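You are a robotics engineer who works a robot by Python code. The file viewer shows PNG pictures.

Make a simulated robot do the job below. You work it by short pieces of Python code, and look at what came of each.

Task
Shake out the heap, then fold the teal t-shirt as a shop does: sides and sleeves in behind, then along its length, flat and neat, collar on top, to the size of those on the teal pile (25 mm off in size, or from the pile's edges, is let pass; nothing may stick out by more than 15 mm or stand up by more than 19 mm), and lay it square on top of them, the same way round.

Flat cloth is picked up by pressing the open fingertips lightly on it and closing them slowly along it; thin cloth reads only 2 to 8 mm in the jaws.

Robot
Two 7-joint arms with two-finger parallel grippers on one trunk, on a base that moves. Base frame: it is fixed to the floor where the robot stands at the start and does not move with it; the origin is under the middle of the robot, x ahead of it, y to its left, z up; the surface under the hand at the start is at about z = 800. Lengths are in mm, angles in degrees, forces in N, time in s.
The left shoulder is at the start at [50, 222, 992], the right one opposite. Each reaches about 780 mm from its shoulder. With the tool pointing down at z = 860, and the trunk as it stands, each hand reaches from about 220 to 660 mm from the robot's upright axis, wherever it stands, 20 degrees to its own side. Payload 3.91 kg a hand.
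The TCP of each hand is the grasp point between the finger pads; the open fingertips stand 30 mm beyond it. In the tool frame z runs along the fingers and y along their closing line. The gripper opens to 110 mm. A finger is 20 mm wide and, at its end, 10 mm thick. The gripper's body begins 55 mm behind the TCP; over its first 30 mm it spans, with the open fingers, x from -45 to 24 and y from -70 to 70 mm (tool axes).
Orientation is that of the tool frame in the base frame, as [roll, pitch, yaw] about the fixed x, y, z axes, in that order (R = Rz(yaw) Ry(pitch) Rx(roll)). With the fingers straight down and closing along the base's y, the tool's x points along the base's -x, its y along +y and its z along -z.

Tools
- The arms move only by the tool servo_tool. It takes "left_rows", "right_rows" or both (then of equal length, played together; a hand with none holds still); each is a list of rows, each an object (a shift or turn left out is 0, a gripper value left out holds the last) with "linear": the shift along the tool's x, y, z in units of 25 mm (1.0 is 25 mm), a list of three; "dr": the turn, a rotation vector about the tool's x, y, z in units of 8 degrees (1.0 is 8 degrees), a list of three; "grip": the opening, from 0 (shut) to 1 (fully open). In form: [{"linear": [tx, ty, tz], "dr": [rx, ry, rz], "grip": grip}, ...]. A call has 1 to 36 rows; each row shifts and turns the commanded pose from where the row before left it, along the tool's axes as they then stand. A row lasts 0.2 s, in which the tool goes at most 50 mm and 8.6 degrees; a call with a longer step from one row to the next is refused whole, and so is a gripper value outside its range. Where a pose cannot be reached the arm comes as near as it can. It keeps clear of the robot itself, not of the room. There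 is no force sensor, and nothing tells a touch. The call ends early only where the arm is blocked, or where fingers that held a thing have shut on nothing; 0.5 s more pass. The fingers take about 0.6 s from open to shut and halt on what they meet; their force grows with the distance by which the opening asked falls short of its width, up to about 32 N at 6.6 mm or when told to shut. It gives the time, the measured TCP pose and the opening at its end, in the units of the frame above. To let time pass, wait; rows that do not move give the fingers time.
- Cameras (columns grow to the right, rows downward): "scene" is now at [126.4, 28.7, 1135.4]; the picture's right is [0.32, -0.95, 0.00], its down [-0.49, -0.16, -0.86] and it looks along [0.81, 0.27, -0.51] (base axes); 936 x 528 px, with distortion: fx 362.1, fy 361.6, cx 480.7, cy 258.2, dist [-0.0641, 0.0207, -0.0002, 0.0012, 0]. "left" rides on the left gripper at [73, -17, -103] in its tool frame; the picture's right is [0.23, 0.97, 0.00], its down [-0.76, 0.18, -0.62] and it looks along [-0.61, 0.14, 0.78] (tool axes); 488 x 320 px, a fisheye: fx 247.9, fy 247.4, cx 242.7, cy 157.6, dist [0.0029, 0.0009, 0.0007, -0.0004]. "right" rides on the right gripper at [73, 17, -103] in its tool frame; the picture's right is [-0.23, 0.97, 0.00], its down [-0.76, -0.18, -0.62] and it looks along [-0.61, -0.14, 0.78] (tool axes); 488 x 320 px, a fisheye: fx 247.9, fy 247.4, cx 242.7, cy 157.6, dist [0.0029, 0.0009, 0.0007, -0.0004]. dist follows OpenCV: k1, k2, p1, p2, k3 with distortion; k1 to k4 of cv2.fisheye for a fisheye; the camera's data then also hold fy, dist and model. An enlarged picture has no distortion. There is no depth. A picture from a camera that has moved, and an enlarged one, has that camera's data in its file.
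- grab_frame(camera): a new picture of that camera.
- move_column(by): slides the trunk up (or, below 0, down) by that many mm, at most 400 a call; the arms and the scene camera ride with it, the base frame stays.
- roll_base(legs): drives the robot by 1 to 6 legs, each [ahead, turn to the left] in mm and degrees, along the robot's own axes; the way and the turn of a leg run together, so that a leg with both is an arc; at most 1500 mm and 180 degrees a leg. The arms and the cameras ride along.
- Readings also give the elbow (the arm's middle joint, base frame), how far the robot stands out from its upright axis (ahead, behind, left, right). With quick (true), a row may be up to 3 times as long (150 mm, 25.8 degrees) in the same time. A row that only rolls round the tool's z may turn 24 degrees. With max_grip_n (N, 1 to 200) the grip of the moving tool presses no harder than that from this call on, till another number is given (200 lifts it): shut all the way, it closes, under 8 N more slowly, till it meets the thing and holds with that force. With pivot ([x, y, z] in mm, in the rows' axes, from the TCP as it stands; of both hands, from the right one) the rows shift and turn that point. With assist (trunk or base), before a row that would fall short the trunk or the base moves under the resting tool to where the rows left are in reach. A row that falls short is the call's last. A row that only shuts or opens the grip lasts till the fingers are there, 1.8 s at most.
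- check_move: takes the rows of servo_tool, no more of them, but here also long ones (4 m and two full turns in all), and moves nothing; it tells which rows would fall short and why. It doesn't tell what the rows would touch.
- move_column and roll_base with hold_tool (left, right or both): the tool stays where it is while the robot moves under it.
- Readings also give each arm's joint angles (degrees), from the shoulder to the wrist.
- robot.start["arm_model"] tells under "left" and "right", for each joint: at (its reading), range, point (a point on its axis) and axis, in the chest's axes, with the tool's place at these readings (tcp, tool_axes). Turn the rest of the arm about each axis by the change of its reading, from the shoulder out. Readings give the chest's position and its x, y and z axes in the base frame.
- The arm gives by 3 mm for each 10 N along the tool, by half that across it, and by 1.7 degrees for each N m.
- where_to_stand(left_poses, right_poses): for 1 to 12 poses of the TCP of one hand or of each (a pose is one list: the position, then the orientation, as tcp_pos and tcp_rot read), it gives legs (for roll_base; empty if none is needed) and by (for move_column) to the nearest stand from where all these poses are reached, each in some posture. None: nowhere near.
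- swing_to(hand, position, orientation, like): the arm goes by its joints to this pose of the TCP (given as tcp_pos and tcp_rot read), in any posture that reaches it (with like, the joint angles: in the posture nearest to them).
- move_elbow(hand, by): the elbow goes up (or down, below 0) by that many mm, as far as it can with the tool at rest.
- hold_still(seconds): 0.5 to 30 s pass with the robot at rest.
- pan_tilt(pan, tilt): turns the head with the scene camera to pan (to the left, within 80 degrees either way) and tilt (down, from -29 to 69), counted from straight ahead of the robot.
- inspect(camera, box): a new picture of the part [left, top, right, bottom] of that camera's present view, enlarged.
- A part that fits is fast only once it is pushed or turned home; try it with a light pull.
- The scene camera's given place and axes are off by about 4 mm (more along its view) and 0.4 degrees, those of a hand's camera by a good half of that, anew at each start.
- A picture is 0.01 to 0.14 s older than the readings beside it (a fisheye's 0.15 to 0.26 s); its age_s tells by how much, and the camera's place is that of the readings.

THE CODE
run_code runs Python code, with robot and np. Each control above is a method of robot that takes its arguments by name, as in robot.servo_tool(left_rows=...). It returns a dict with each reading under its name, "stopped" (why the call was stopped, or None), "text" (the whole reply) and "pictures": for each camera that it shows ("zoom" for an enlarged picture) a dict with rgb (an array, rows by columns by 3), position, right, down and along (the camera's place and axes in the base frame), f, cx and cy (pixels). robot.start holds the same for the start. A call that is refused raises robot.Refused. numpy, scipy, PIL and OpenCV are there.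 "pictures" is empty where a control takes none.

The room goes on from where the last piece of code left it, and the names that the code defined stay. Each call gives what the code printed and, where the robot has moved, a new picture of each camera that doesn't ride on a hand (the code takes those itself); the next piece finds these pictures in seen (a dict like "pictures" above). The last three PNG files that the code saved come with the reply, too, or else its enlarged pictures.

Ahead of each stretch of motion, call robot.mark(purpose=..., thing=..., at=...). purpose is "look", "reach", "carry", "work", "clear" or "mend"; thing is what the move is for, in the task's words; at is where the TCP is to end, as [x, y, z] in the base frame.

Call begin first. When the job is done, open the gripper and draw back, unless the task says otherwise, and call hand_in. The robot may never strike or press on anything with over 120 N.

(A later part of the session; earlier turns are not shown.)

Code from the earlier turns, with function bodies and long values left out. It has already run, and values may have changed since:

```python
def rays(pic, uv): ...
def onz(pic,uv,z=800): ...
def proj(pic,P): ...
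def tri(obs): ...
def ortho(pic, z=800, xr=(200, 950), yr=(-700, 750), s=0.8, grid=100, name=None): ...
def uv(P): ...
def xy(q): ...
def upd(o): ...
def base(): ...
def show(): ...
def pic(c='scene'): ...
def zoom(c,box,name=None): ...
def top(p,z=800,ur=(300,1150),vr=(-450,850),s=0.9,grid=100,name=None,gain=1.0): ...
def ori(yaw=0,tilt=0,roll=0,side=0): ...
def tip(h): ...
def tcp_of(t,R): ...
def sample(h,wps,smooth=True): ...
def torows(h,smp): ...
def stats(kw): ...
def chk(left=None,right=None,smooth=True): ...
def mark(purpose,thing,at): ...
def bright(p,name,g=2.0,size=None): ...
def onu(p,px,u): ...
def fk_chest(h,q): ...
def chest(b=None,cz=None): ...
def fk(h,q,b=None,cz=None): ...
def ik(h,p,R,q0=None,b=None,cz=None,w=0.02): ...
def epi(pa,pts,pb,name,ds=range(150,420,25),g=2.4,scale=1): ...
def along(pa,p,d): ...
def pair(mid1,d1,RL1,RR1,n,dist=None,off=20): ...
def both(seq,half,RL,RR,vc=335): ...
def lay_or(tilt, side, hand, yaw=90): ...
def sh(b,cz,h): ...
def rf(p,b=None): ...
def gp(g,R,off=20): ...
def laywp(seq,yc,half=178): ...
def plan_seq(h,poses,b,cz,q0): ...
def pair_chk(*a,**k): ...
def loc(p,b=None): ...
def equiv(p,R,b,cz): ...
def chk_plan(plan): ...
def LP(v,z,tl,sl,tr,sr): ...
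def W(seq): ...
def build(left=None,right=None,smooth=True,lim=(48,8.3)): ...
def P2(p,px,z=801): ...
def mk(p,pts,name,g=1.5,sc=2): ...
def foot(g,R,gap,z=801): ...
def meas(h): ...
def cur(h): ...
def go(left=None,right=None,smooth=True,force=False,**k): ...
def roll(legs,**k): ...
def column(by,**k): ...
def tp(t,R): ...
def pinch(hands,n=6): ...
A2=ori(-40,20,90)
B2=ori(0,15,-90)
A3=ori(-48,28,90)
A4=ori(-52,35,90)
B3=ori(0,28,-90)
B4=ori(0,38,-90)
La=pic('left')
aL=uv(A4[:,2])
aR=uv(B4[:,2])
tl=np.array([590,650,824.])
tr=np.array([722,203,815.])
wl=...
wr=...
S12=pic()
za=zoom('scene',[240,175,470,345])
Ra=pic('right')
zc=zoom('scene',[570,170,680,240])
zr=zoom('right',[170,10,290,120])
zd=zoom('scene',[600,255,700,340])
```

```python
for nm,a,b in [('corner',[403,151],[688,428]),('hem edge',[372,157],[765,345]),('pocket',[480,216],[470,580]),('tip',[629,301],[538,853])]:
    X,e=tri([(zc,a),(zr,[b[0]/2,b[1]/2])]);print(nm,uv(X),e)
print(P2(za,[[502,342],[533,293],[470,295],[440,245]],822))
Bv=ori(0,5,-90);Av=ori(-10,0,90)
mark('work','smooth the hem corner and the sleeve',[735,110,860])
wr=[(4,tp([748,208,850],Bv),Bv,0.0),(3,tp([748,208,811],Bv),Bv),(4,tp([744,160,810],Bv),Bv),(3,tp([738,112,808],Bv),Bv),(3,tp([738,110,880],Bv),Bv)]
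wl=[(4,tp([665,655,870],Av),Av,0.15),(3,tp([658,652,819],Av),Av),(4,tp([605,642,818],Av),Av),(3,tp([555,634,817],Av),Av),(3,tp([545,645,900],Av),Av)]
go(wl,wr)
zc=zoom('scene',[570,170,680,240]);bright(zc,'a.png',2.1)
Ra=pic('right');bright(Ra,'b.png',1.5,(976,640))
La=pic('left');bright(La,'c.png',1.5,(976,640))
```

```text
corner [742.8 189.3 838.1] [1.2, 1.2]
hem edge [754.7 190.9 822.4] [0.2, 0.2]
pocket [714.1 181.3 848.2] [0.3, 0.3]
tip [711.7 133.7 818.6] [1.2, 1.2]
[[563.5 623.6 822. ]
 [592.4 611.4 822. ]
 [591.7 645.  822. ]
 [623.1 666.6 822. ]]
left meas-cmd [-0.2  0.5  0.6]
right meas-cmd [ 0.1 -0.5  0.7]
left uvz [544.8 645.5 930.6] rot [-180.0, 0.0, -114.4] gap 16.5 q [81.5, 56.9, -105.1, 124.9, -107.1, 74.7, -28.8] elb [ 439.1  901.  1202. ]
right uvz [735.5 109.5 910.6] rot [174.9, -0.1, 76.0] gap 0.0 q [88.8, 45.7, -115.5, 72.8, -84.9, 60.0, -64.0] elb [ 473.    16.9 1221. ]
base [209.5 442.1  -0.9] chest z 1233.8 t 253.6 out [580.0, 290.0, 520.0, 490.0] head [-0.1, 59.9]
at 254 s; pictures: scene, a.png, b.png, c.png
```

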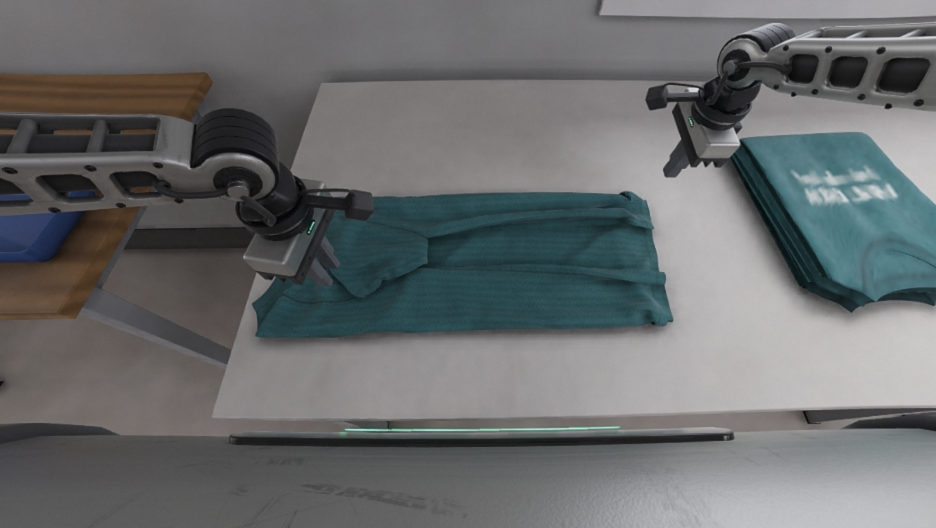

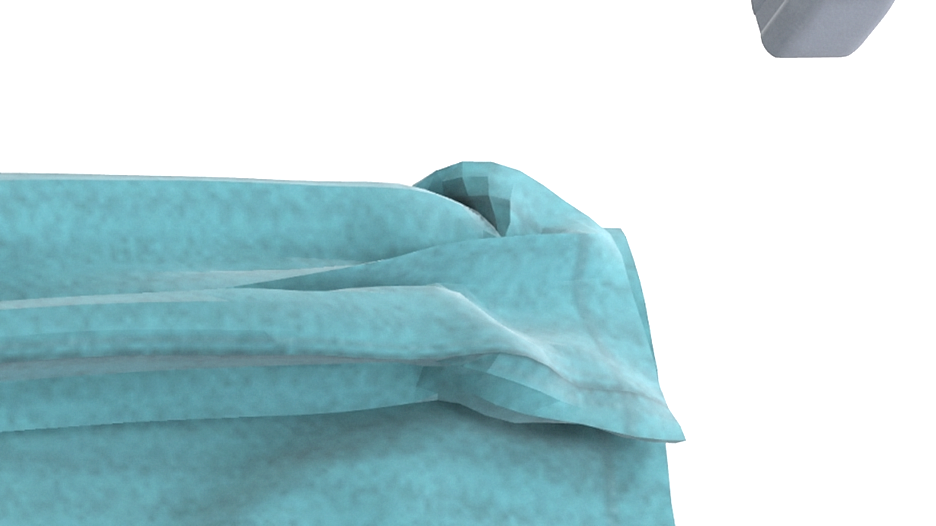

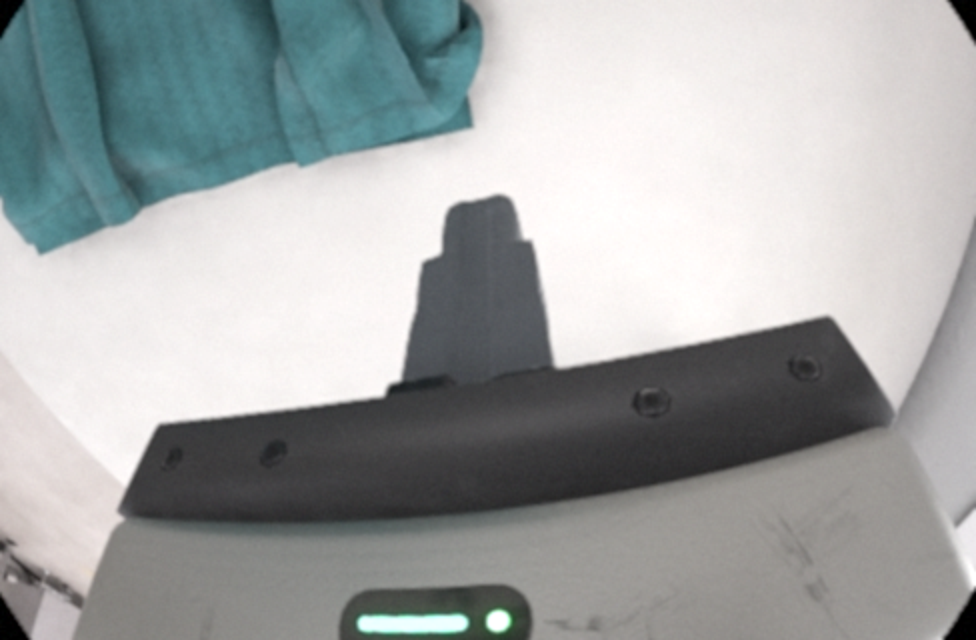

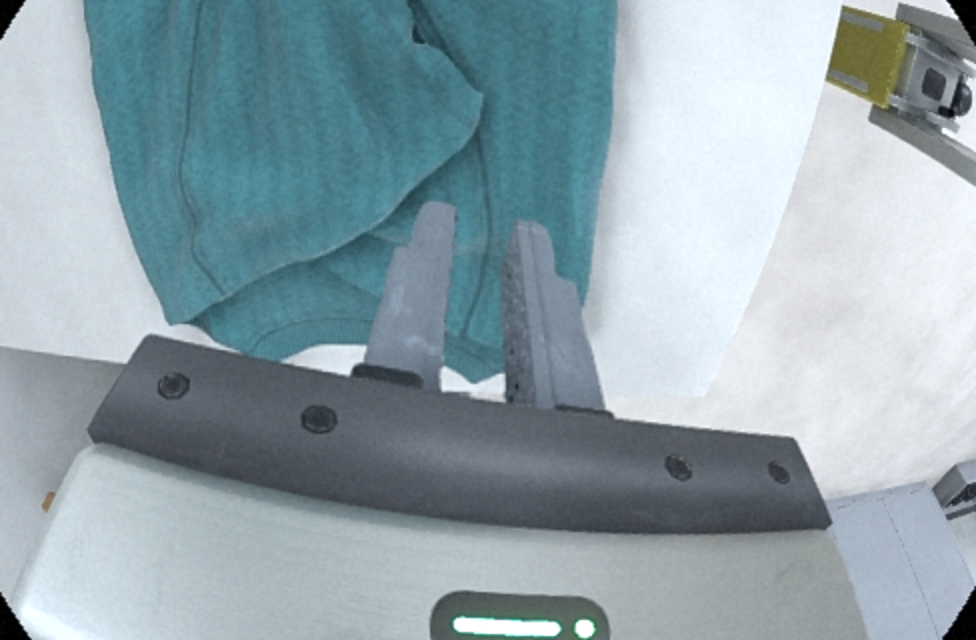

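```python
S12=pic();top(S12,z=812,ur=(430,830),vr=(80,860),s=1.5,name='c.png',gain=1.6)
za=zoom('scene',[410,175,690,340]);bright(za,'a.png',2.1)
```

```text
at 254 s; pictures: c.png, a.png
```

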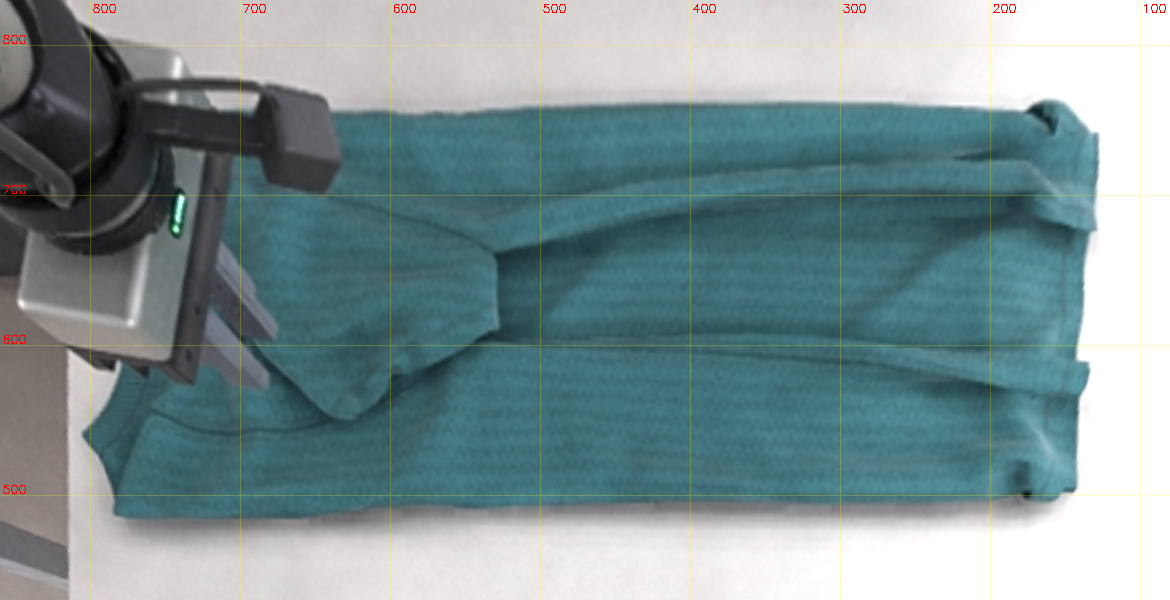

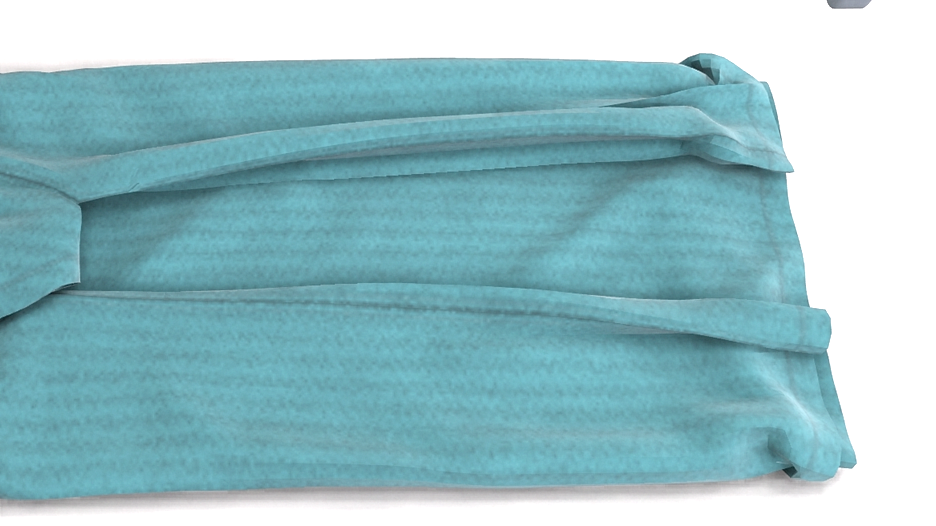

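```python
Bw=ori(0,0,-179.9)
mark('work','smooth the edges of the flaps',[625,215,880])
wr=[(11,tp([738,275,865],Bw),Bw,0.9),(3,tp([738,275,810],Bw),Bw),(6,tp([650,275,809],Bw),Bw),(2,tp([640,262,845],Bw),Bw,.6),(4,tp([545,200,840],Bw),Bw,.55),(2,tp([543,198,811],Bw),Bw),(5,tp([622,198,809],Bw),Bw),(3,tp([630,190,900],Bw),Bw)]
wl=[(11,[560,620,1040],ori(20,0,90),.46)]
go(wl,wr)
S12=pic();top(S12,z=810,ur=(430,830),vr=(80,860),s=1.5,name='c.png',gain=1.6)
za=zoom('scene',[410,175,690,340]);bright(za,'a.png',2.1)
Ra=pic('right');bright(Ra,'b.png',1.5,(976,640))
```

```text
left meas-cmd [ 0.  -0.4 -1.5]
right meas-cmd [-0.5 -0.1 -0.5]
left uvz [ 560.   619.6 1038.5] rot [-179.9, -0.1, -84.0] gap 50.5 q [93.2, 53.3, -94.7, 125.8, -89.7, 87.1, 3.1] elb [ 456.5  888.8 1243. ]
right uvz [629.5 189.9 929.5] rot [-180.0, 0.0, -13.9] gap 60.4 q [92.2, 52.1, -114.9, 103.8, -94.4, 67.2, 51.6] elb [ 449.7   -5.4 1232. ]
base [209.5 442.1  -0.9] chest z 1233.4 t 261.4 out [530.0, 290.0, 510.0, 520.0] head [-0.1, 59.9]
at 261 s; pictures: scene, c.png, a.png, b.png
```

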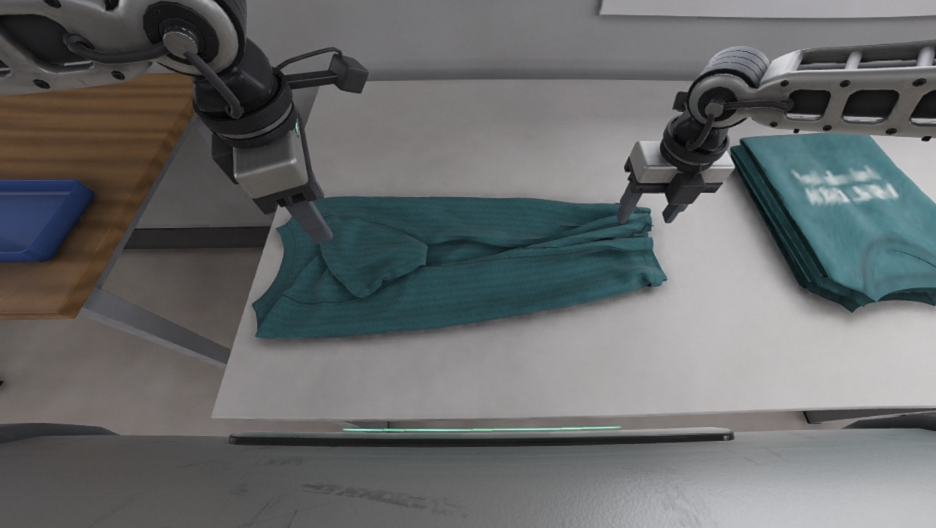

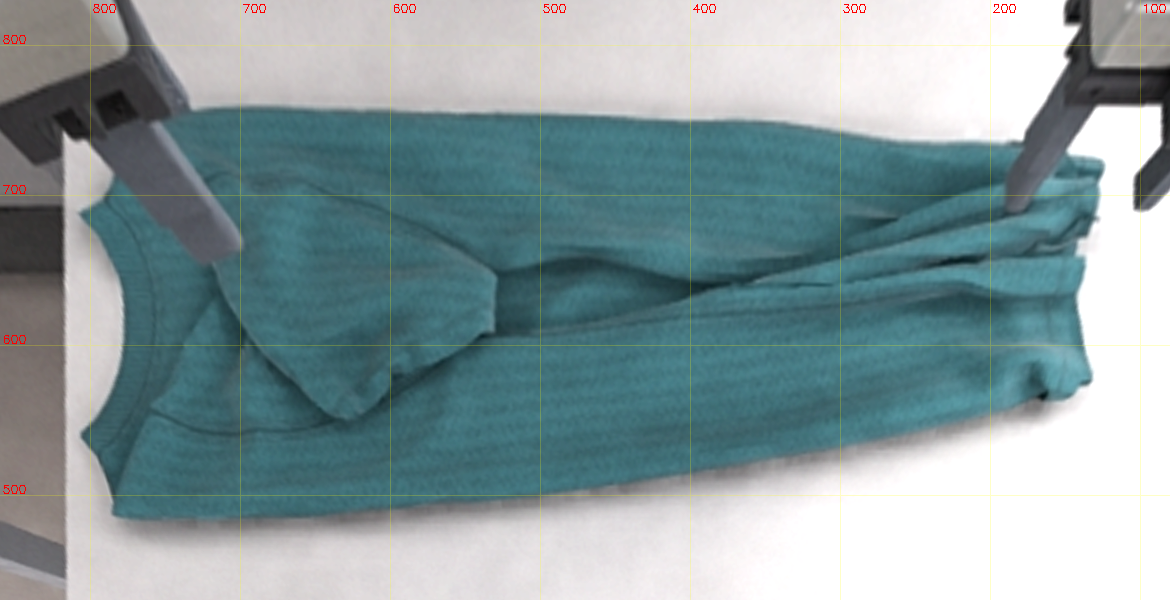

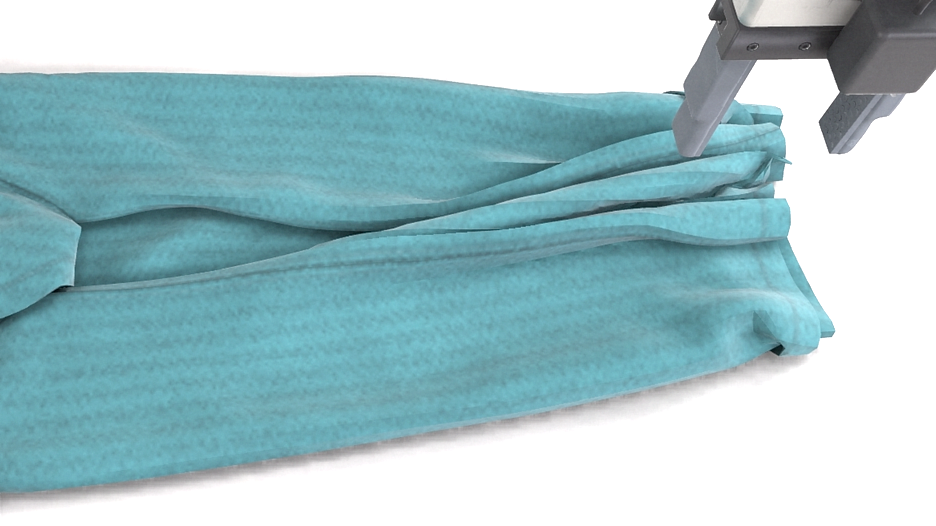

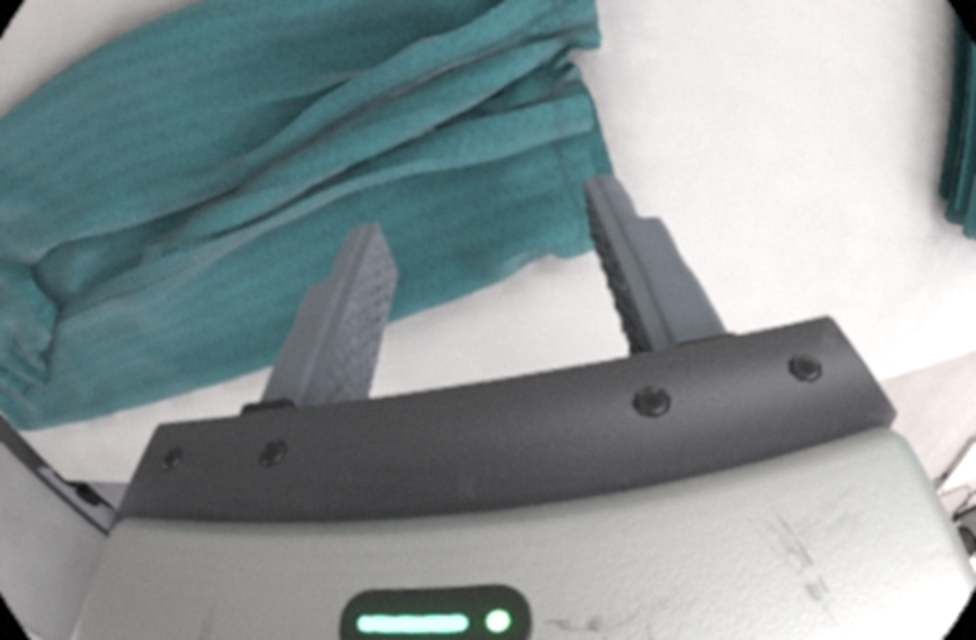

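```python
mark('mend','the bunched hem end of the teal t-shirt',[512,160,880])
wr=[(4,tp([585,168,835],Bw),Bw,0.0),(3,tp([585,168,806],Bw),Bw),(8,tp([505,166,806],Bw),Bw),(3,tp([510,160,900],Bw),Bw)]
go(None,wr)
S12=pic();top(S12,z=810,ur=(430,830),vr=(80,860),s=1.5,name='c.png',gain=1.6)
za=zoom('scene',[410,175,690,340]);bright(za,'a.png',2.1)
```

```text
right meas-cmd [-1.   0.1  0.4]
left uvz [ 559.9  619.7 1038.5] rot [-179.9, -0.1, -84.0] gap 50.5 q [93.3, 53.3, -94.6, 125.8, -89.6, 87.2, 3.1] elb [ 456.5  888.8 1242. ]
right uvz [509.  160.1 930.4] rot [-180.0, 0.0, -13.9] gap 0.0 q [89.2, 73.4, -115.3, 129.9, -107.6, 70.4, 58.8] elb [ 353.3  -61.3 1222. ]
base [209.5 442.1  -0.9] chest z 1232.4 t 265.5 out [420.0, 290.0, 510.0, 570.0] head [-0.1, 59.9]
at 265 s; pictures: scene, c.png, a.png
```

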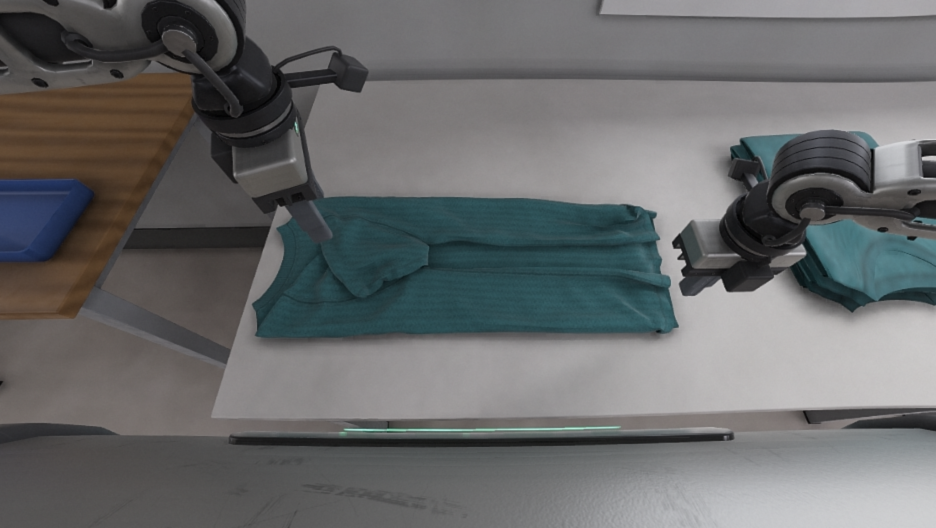

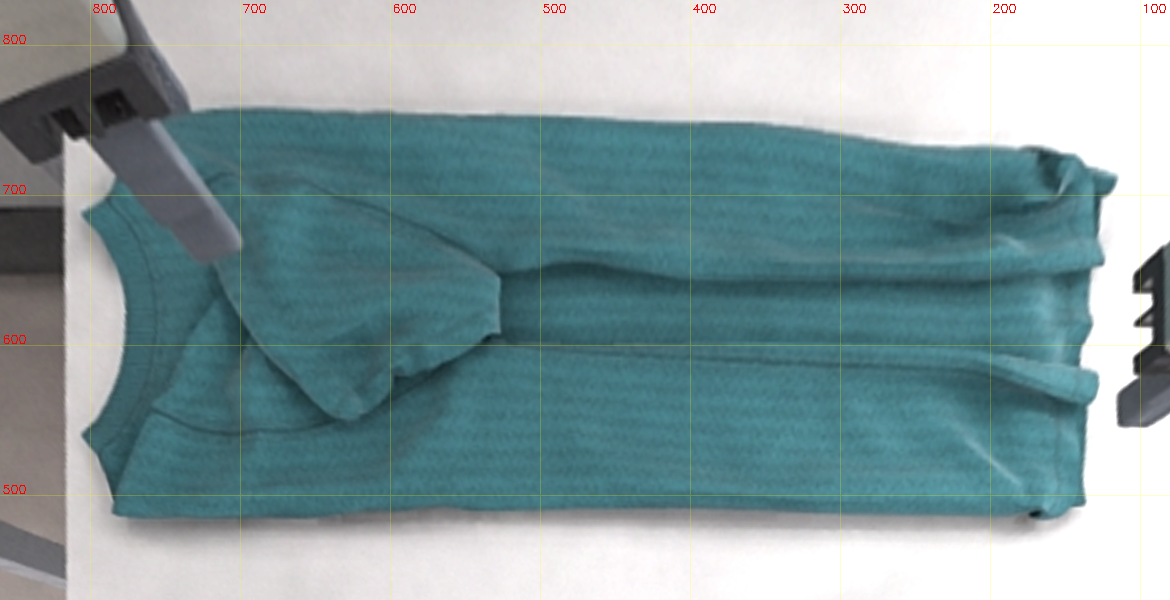

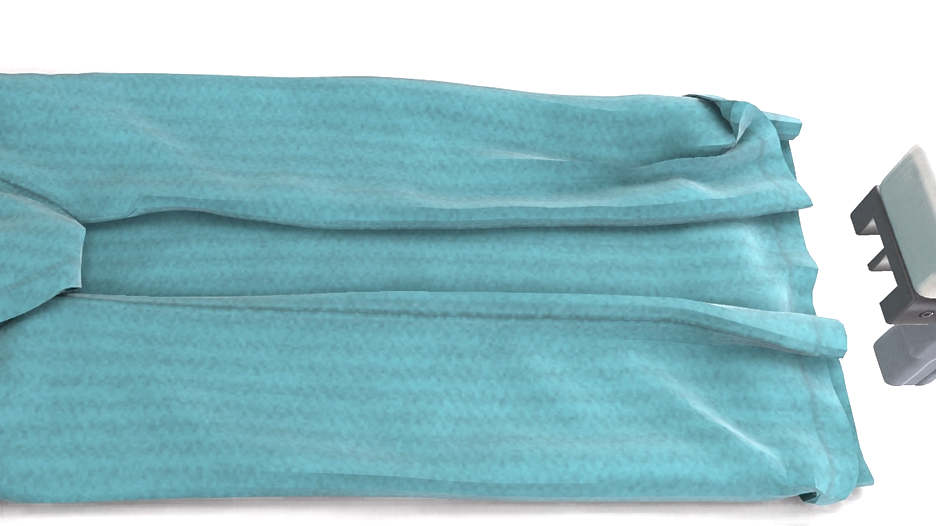

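```python
def fo(tilt,side): return lay_or(tilt,side,'left')   # camera on the far side, fingers close along v
def FP(v,z,tl,sl,sr,ul=508,ur=728):
    A=fo(tl,sl);B=fo(tl,sr)
    return (tp([ul,v,z],A),A),(tp([ur,v,z],B),B)
b1=np.array([135,200,5]);b2=np.array([140,205,42]);b3=np.array([165,300,72])
cz=1120
plan=[(3,b1,cz)+FP(150,860,0,0,8,508,712),(1,b1,cz)+FP(150,802,0,0,8,508,712),(3,b1,cz)+FP(330,1010,-10,5,30),
      (3,b2,cz)+FP(330,1010,-10,5,30),(3,b2,cz)+FP(540,1000,-10,15,38),(3,b3,cz)+FP(540,1000,-10,15,38),(3,b3,cz)+FP(760,830,-10,15,30,508,738)]
chk_plan(plan)
```

```text
{'left_rows': (47, 46, np.float64(7.1)), 'right_rows': (47, 46, np.float64(4.1))}
Traceback (most recent call last):
  File "code79", line 10, in <module>
    chk_plan(plan)
    ~~~~~~~~^^^^^^
  File "code41", line 11, in chk_plan
    chk(w['left'],w['right'],False)
    ~~~^^^^^^^^^^^^^^^^^^^^^^^^^^^^
  File "code8", line 47, in chk
    kw=build(left,right,smooth);print(stats(kw));print(robot.check_move(**kw)['text'])
                                                       ~~~~~~~~~~~~~~~~^^^^^^
Refused: the rows must be a list of 1 to 36 entries
at 265 s; pictures: none, as the robot has not moved
```

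```python
def chk(left=None,right=None,smooth=True):
    kw=build(left,right,smooth,(500,90));print(robot.check_move(**kw)['text'])
chk_plan(plan)
```

```text
left hand would fall short: row 8, 9, 10, 14, 15, 16, 18, 19 (row 8: the arm would meet the other arm; short by 49.0 mm and 7.0 degrees; no clear posture reaches the last pose from here; it does with the base 100.0 mm ahead and 0.0 to the left; it does with the tool turned by [-19.0, -22.0, 9.0] degrees about the base axes; with assist the robot looks for a place from which the rows are in reach)
right hand would fall short: row 12, 13, 14 (row 12: the arm would meet the other arm; short by 50.0 mm and 2.0 degrees; another posture of the arm reaches the last pose; with assist the robot looks for a place from which the rows are in reach)
  left [ 87.   1. -94.  90. -93.  86.  85.] 0.0 ext 441
  left [ 81.  -0. -99.  88. -98.  80.  84.] 0.0 ext 450
  left [ 98.  41. -78. 116. -78.  92.  72.] 0.0 ext 345
  left [ 99.  -6. -79.  80. -79.  90.  47.] 0.0 ext 474
  left [ 94.  21. -78.  83. -84.  86.  23.] 0.0 ext 465
  left [106. -20. -90.  66. -68.  74.  15.] 1.6 ext 514
  left [ 80. -20. -90.  26. -82.  68. -27.] 27.8 ext 579
  right [  91.   19. -100.   68.  -92.   76.   55.] 0.0 ext 507
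  right [  85.   17. -102.   65.  -95.   71.   55.] 0.0 ext 515
  right [ 105.  -19. -102.   38.  -99.   84.   59.] 0.0 ext 567
  right [ 115.   43. -110.   97. -102.   96.   89.] 0.0 ext 419
  right [ 102.   -2. -111.   39. -105.   89.   78.] 0.0 ext 566
  right [ 117.   70. -112.  113. -114.  111.  103.] 0.0 ext 357
  right [  84.   21. -106.   31. -108.   82.   85.] 0.1 ext 575
at 265 s; pictures: scene
```

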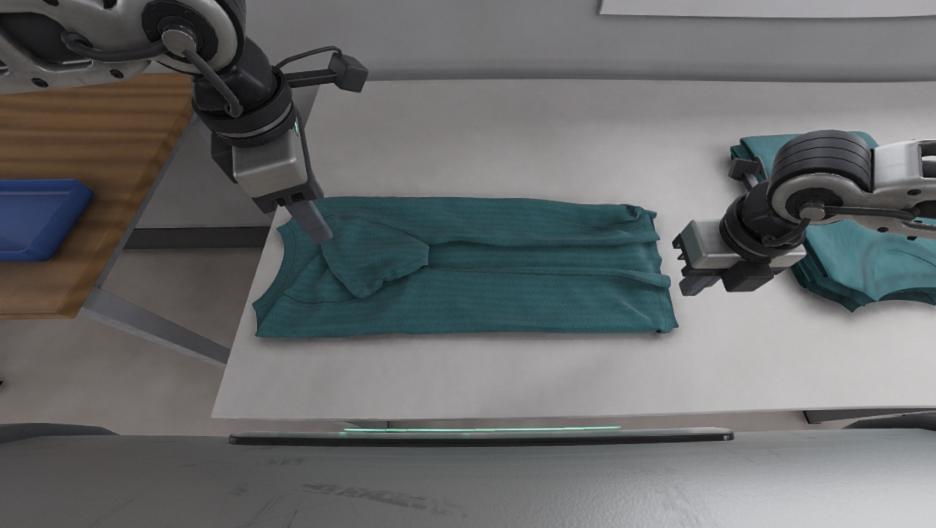

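```python
b1=np.array([130,205,8]);b2=np.array([132,208,42]);b3=np.array([168,305,70])
cz=1110
plan=[(2,b1,cz)+FP(150,860,0,8,8,508,712),(1,b1,cz)+FP(150,802,0,8,8,508,712),(2,b1,cz)+FP(320,1000,-10,30,30),
      (3,b2,cz)+FP(320,1000,-10,30,30),(2,b2,cz)+FP(540,1010,-5,40,40),(4,b3,cz)+FP(540,1010,-5,40,40),(3,b3,cz)+FP(760,830,-5,33,33,508,738)]
chk_plan(plan)
```

```text
every row is in reach
  left [  86.   -3.  -93.   92. -102.   87.   88.] 0.0 ext 434
  left [  81.   -4.  -98.   90. -107.   82.   88.] 0.0 ext 442
  left [  97.   39.  -79.  132. -105.   87.   88.] 0.0 ext 273
  left [  96.    2.  -80.  105. -104.   76.   66.] 0.0 ext 389
  left [  91.   33.  -78.  107. -104.   65.   36.] 0.0 ext 382
  left [  93.   -4.  -80.   98. -104.   63.   37.] 0.0 ext 416
  left [ 74.  -5. -80.  50. -95.  58. -19.] 0.0 ext 548
  right [  92.   24. -100.   72.  -92.   77.   56.] 0.0 ext 498
  right [  87.   23. -103.   69.  -95.   71.   56.] 0.0 ext 505
  right [ 106.  -10. -102.   49. -100.   85.   64.] 0.0 ext 550
  right [ 115.   45. -110.   98. -103.   96.   87.] 0.0 ext 416
  right [ 105.    3. -109.   47. -107.   87.   83.] 0.0 ext 553
  right [ 119.   70. -110.  116. -115.  111.  105.] 0.0 ext 346
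  right [  86.   25. -107.   45. -113.   81.   95.] 0.0 ext 556
at 265 s; pictures: scene
```

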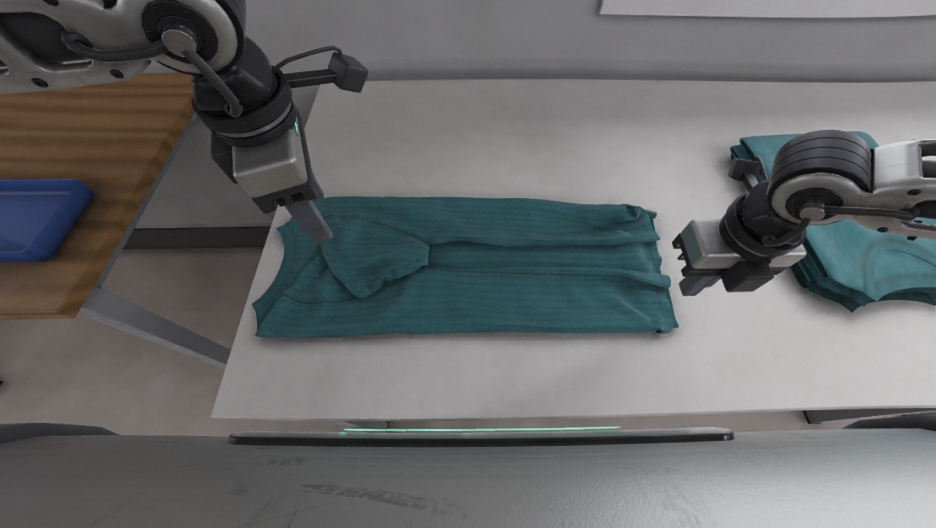

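```python
mark('reach','the hem corners of the teal t-shirt',[712,150,890])
roll([[-80,18],[0,70],[-222,0],[0,-79]])
S13=pic();top(S13,z=808,ur=(430,830),vr=(60,860),s=1.5,name='c.png',gain=1.6)
c=proj(S13,xy([[610,160,808]]))[0]
za=zoom('scene',[c[0]-110,c[1]-90,c[0]+110,c[1]+90]);bright(za,'a.png',2.0)
```

```text
left uvz [ 437.1  437.7 1038.5] rot [-179.9, -0.1, -75.4] gap 50.5 q [93.2, 53.3, -94.5, 125.8, -89.7, 87.3, 3.1] elb [ 295.1  688.9 1242. ]
right uvz [455.8 -24.3 929.9] rot [-180.0, 0.0, -5.4] gap 0.0 q [89.0, 73.3, -115.2, 129.7, -107.6, 70.4, 58.7] elb [ 335.3 -265.8 1222. ]
base [118.8 211.7   7.7] chest z 1232.4 t 274.6 out [420.0, 290.0, 510.0, 570.0] head [-0.1, 59.9]
at 275 s; pictures: scene, c.png, a.png
```

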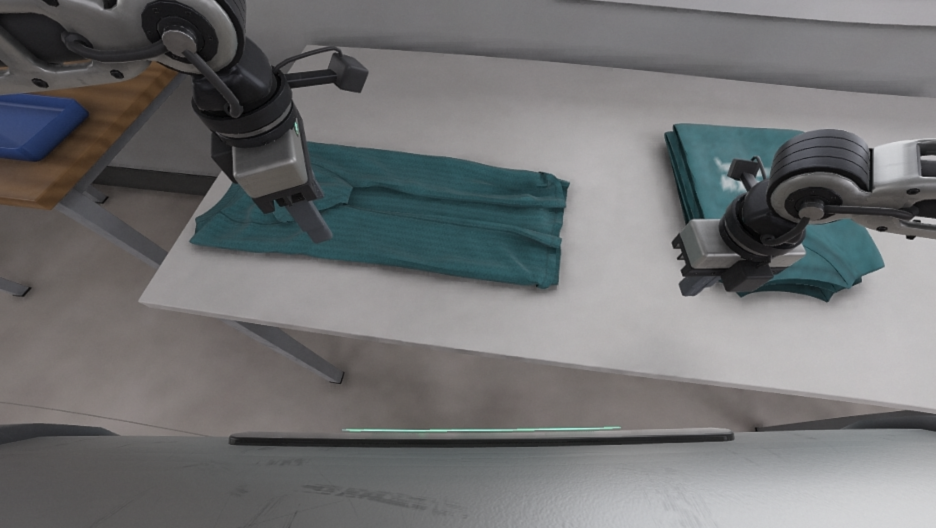

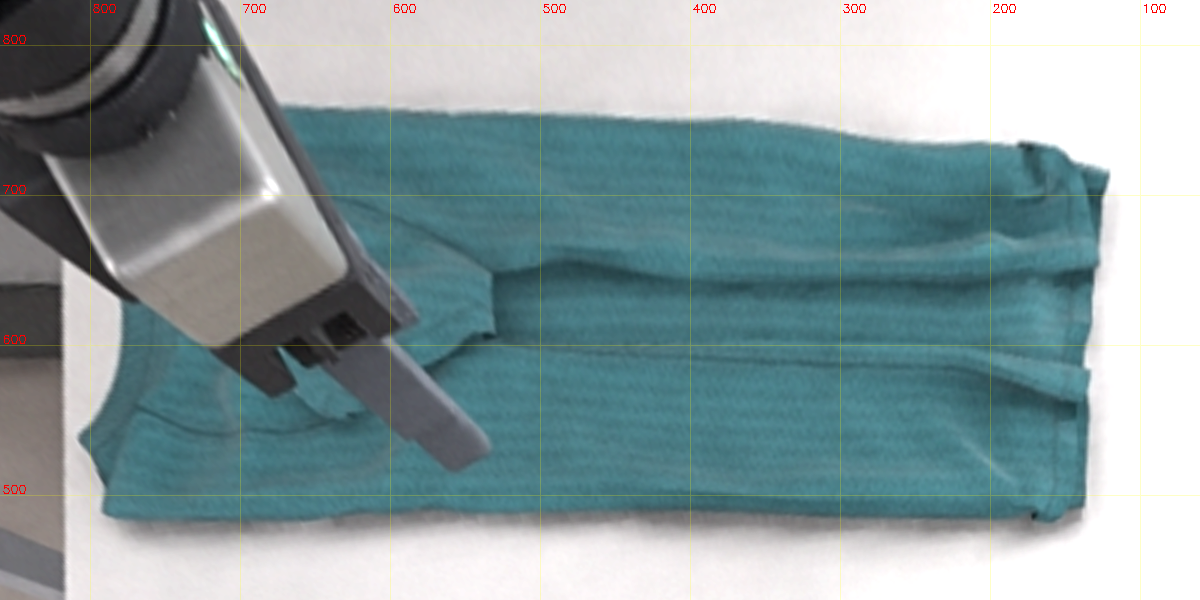

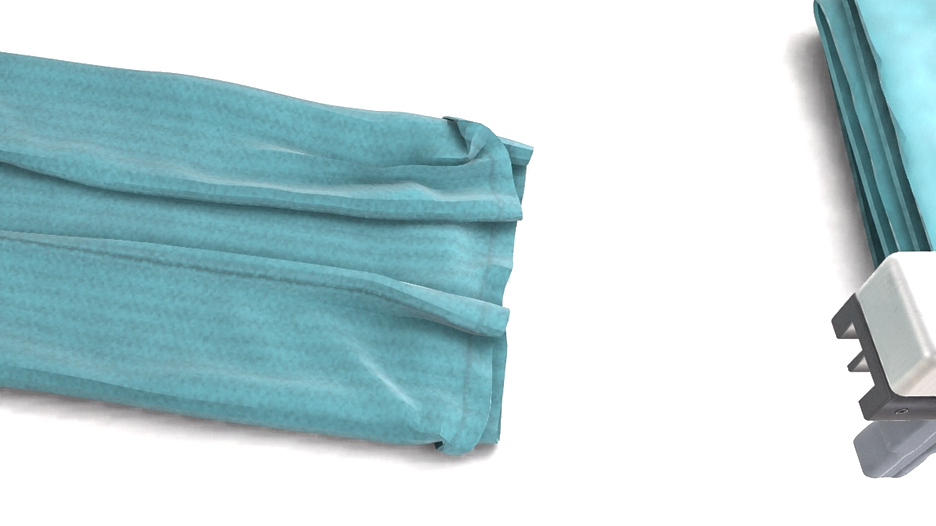

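```python
column(-120,hold_tool='both')
A=fo(0,8);B=fo(0,8)
gL=np.array([508,156,0.]);gR=np.array([708,146,0.])
go([(6,[470,300,960],ori(55,0,90),.46),(7,tp(gL+[0,0,858],A),A,.46)],[(6,[610,60,925],B,.5),(7,tp(gR+[0,0,858],B),B,.5)])
La=pic('left');Ra=pic('right')
mk(La,foot(gL,A,50,803),'a.png');mk(Ra,foot(gR,B,55,803),'b.png')
```

```text
left uvz [ 437.   437.4 1039. ] rot [-179.9, -0.1, -75.4] gap 50.5 q [106.8, 51.6, -85.2, 121.0, -71.7, 99.6, 2.2] elb [ 293.7  682.3 1174. ]
right uvz [456.2 -24.7 930.5] rot [-180.0, 0.0, -5.4] gap 0.0 q [105.2, 77.7, -104.9, 134.8, -87.8, 87.7, 55.8] elb [ 313.9 -275.2 1131. ]
base [118.8 211.7   7.7] chest z 1114.6 t 277.0 out [420.0, 290.0, 500.0, 570.0] head [-0.1, 59.9]
left meas-cmd [ 0.1 -0.1 -0.3]
right meas-cmd [-0.5 -0.2 -1. ]
left uvz [503.9 155.9 887.4] rot [180.0, -8.0, -14.0] gap 50.5 q [93.5, -4.3, -100.0, 89.0, -94.4, 79.3, 86.3] elb [ 432.2  436.5 1125. ]
right uvz [703.3 145.8 886.7] rot [-179.8, -7.9, -13.8] gap 54.9 q [92.3, 24.1, -101.5, 68.9, -90.4, 75.9, 53.1] elb [ 485.8  -67.5 1118. ]
base [118.8 211.7   7.7] chest z 1110.8 t 280.2 out [660.0, 290.0, 290.0, 400.0] head [-0.1, 59.9]
at 280 s; pictures: scene, a.png, b.png
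```

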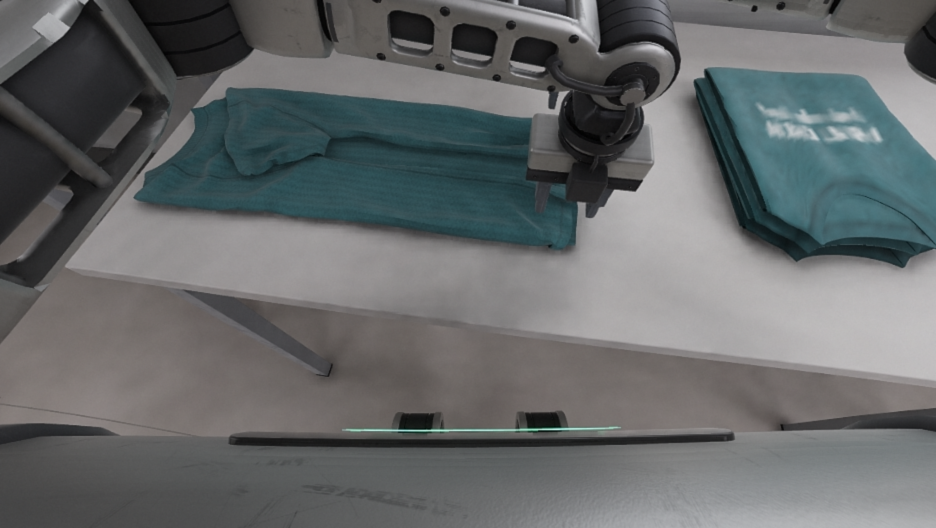

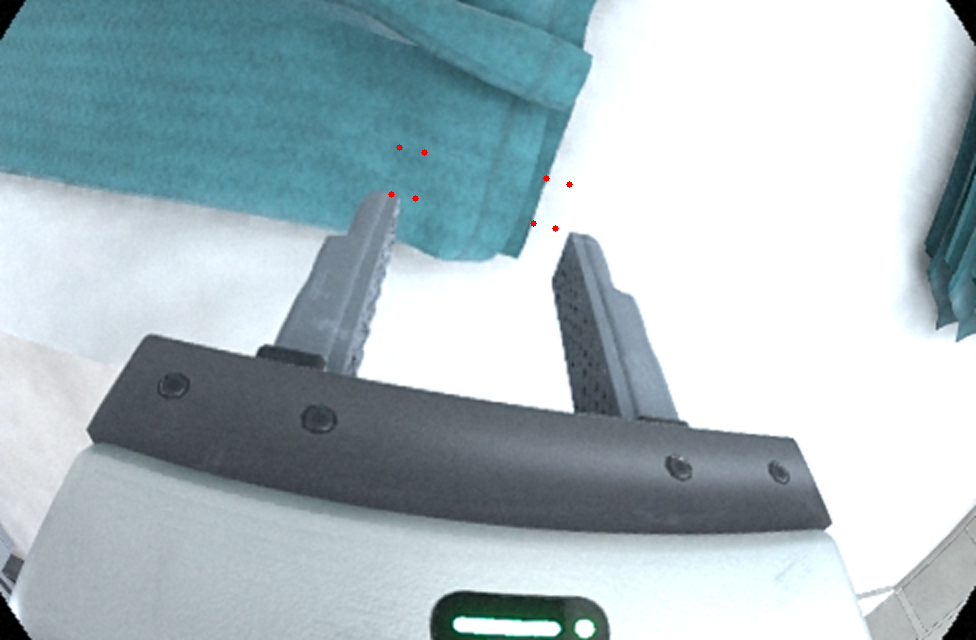

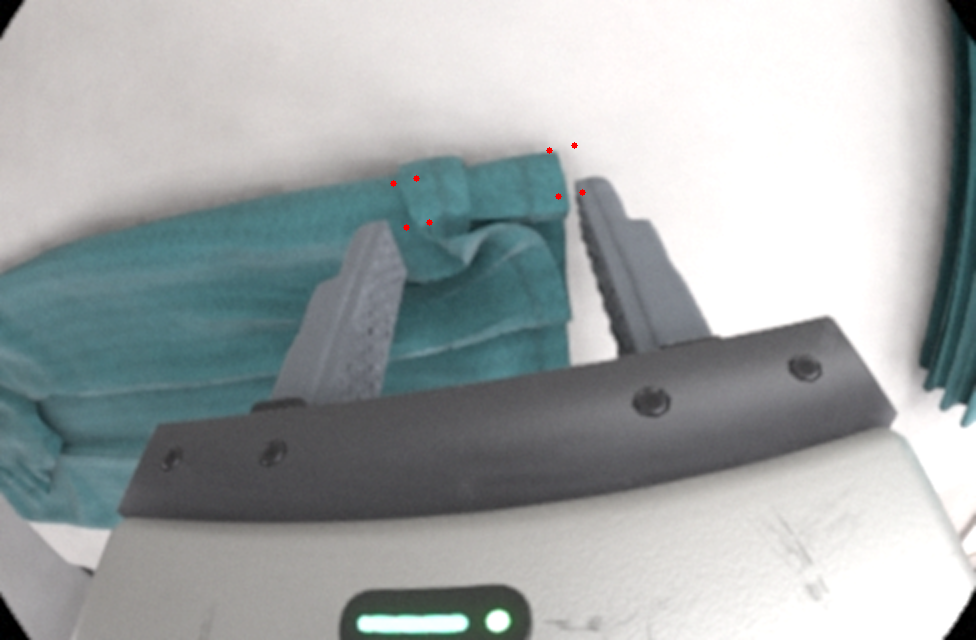

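```python
def at_inner(Pin,R,gap,indir):
    Y=uv(R[:,1]);Y=Y*np.sign(Y@np.array(indir));return tp(np.array(Pin,float)-Y*gap/2,R)
A=fo(5,6);B=fo(5,6)
PL=[507,183,806];PR=[704,181,807.5];gl,gr=56,68
go([(4,at_inner(np.add(PL,[0,0,12]),A,gl,[0,1,0]),A,gl/110),(2,at_inner(PL,A,gl,[0,1,0]),A)],[(4,at_inner(np.add(PR,[0,0,12]),B,gr,[0,1,0]),B,gr/110),(2,at_inner(PR,B,gr,[0,1,0]),B)])
go([(8,at_inner(PL,A,10,[0,1,0]),A,(gl/110,.06)),(2,at_inner(np.add(PL,[0,0,.5]),A,10,[0,1,0]),A,0)],[(8,at_inner(PR,B,12,[0,1,0]),B,(gr/110,.06)),(2,at_inner(np.add(PR,[0,0,.5]),B,12,[0,1,0]),B,0)],smooth=False)
La=pic('left');Ra=pic('right');bright(La,'a.png',1.3,(976,640));bright(Ra,'b.png',1.4,(976,640))
```

```text
left meas-cmd [0.  0.3 0.7]
right meas-cmd [-0.1  0.5  0.6]
left uvz [503.9 152.8 834. ] rot [-175.2, -6.2, -14.5] gap 56.4 q [88.4, -9.3, -105.4, 81.6, -96.2, 78.9, 84.5] elb [ 431.5  410.6 1097. ]
right uvz [700.7 145.  834.9] rot [-175.0, -6.0, -14.8] gap 67.8 q [85.9, 25.1, -100.8, 66.7, -90.0, 69.3, 50.6] elb [ 483.8  -72.1 1087. ]
base [118.8 211.7   7.7] chest z 1111.0 t 281.9 out [660.0, 290.0, 290.0, 400.0] head [-0.1, 59.9]
left meas-cmd [-0.4 -0.8  0.2]
right meas-cmd [-0.4 -0.8 -0.4]
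left uvz [503.4 174.6 836. ] rot [-174.8, -6.1, -14.6] gap 8.2 q [89.2, -5.4, -105.7, 85.9, -96.4, 78.9, 84.7] elb [ 432.5  431.4 1101. ]
right uvz [700.5 171.7 836.8] rot [-174.9, -6.2, -14.6] gap 7.0 q [85.8, 21.0, -100.4, 64.1, -90.1, 69.7, 52.0] elb [ 487.9  -51.5 1086. ]
base [118.8 211.7   7.7] chest z 1110.8 t 289.1 out [660.0, 290.0, 290.0, 380.0] head [-0.1, 59.9]
at 289 s; pictures: scene, a.png, b.png
```

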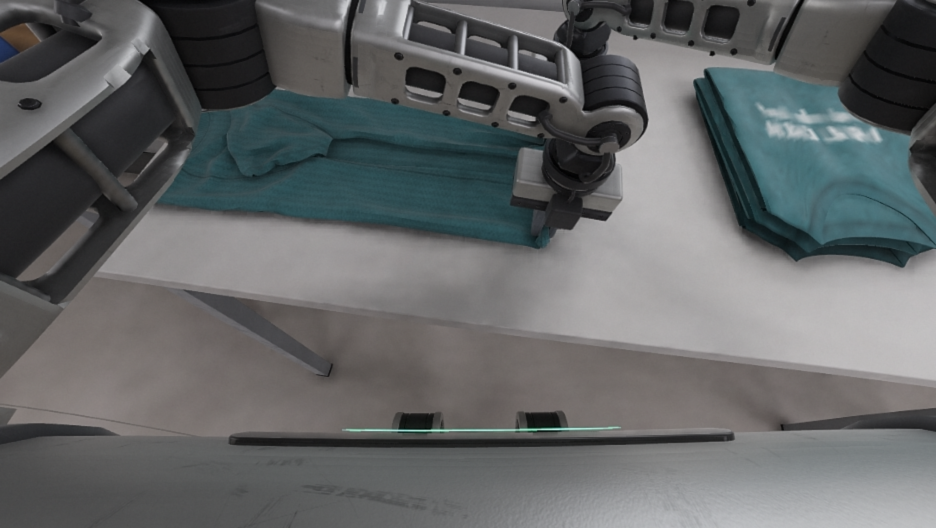

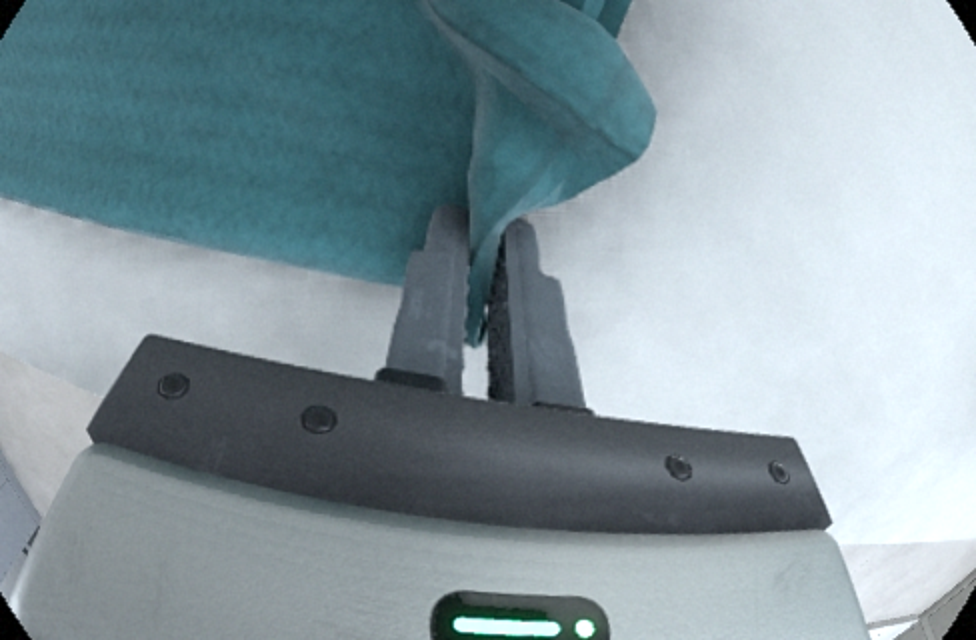

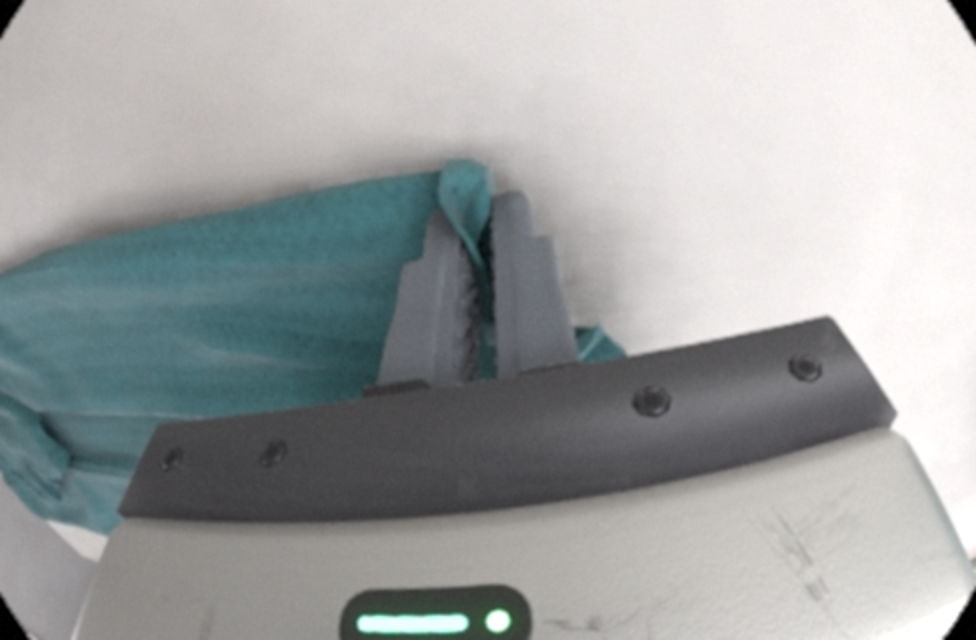

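```python
mark('work','fold the teal t-shirt along its length',[730,720,860])
pl,pr=FP(190,850,12,14,14,505,714)
go([(5,)+pl],[(5,)+pr])
pl,pr=FP(200,870,12,18,18,503,722)
go([(3,)+pl],[(3,)+pr])
La=pic('left');Ra=pic('right');bright(La,'a.png',1.3,(976,640));bright(Ra,'b.png',1.4,(976,640))
```

```text
left meas-cmd [ 1.4  1.  -1.3]
right meas-cmd [-0.   0.4  0.1]
left uvz [499.2 185.  877.2] rot [-167.5, -13.4, -17.1] gap 7.7 q [96.5, -7.0, -105.4, 91.9, -97.7, 85.8, 90.2] elb [ 430.5  422.7 1137. ]
right uvz [706.7 184.3 878.6] rot [-167.9, -13.2, -16.8] gap 6.8 q [90.4, 25.7, -100.3, 73.5, -91.8, 63.2, 58.2] elb [ 483.6  -75.2 1107. ]
base [118.8 211.7   7.7] chest z 1108.6 t 290.6 out [650.0, 290.0, 290.0, 400.0] head [-0.1, 59.9]
left meas-cmd [ 1.9  0.2 -1.4]
right meas-cmd [ 0.1 -0.1 -0.3]
left uvz [495.6 194.3 896.5] rot [-167.5, -17.4, -17.6] gap 7.7 q [99.6, -4.7, -104.7, 97.8, -99.6, 86.4, 93.7] elb [ 429.8  433.9 1153. ]
right uvz [712.8 194.  897.6] rot [-167.3, -17.6, -17.7] gap 6.8 q [92.3, 25.4, -100.5, 75.7, -95.6, 61.8, 62.5] elb [ 484.3  -74.  1116. ]
base [118.8 211.7   7.7] chest z 1108.8 t 291.8 out [640.0, 290.0, 290.0, 400.0] head [-0.1, 59.9]
at 292 s; pictures: scene, a.png, b.png
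```

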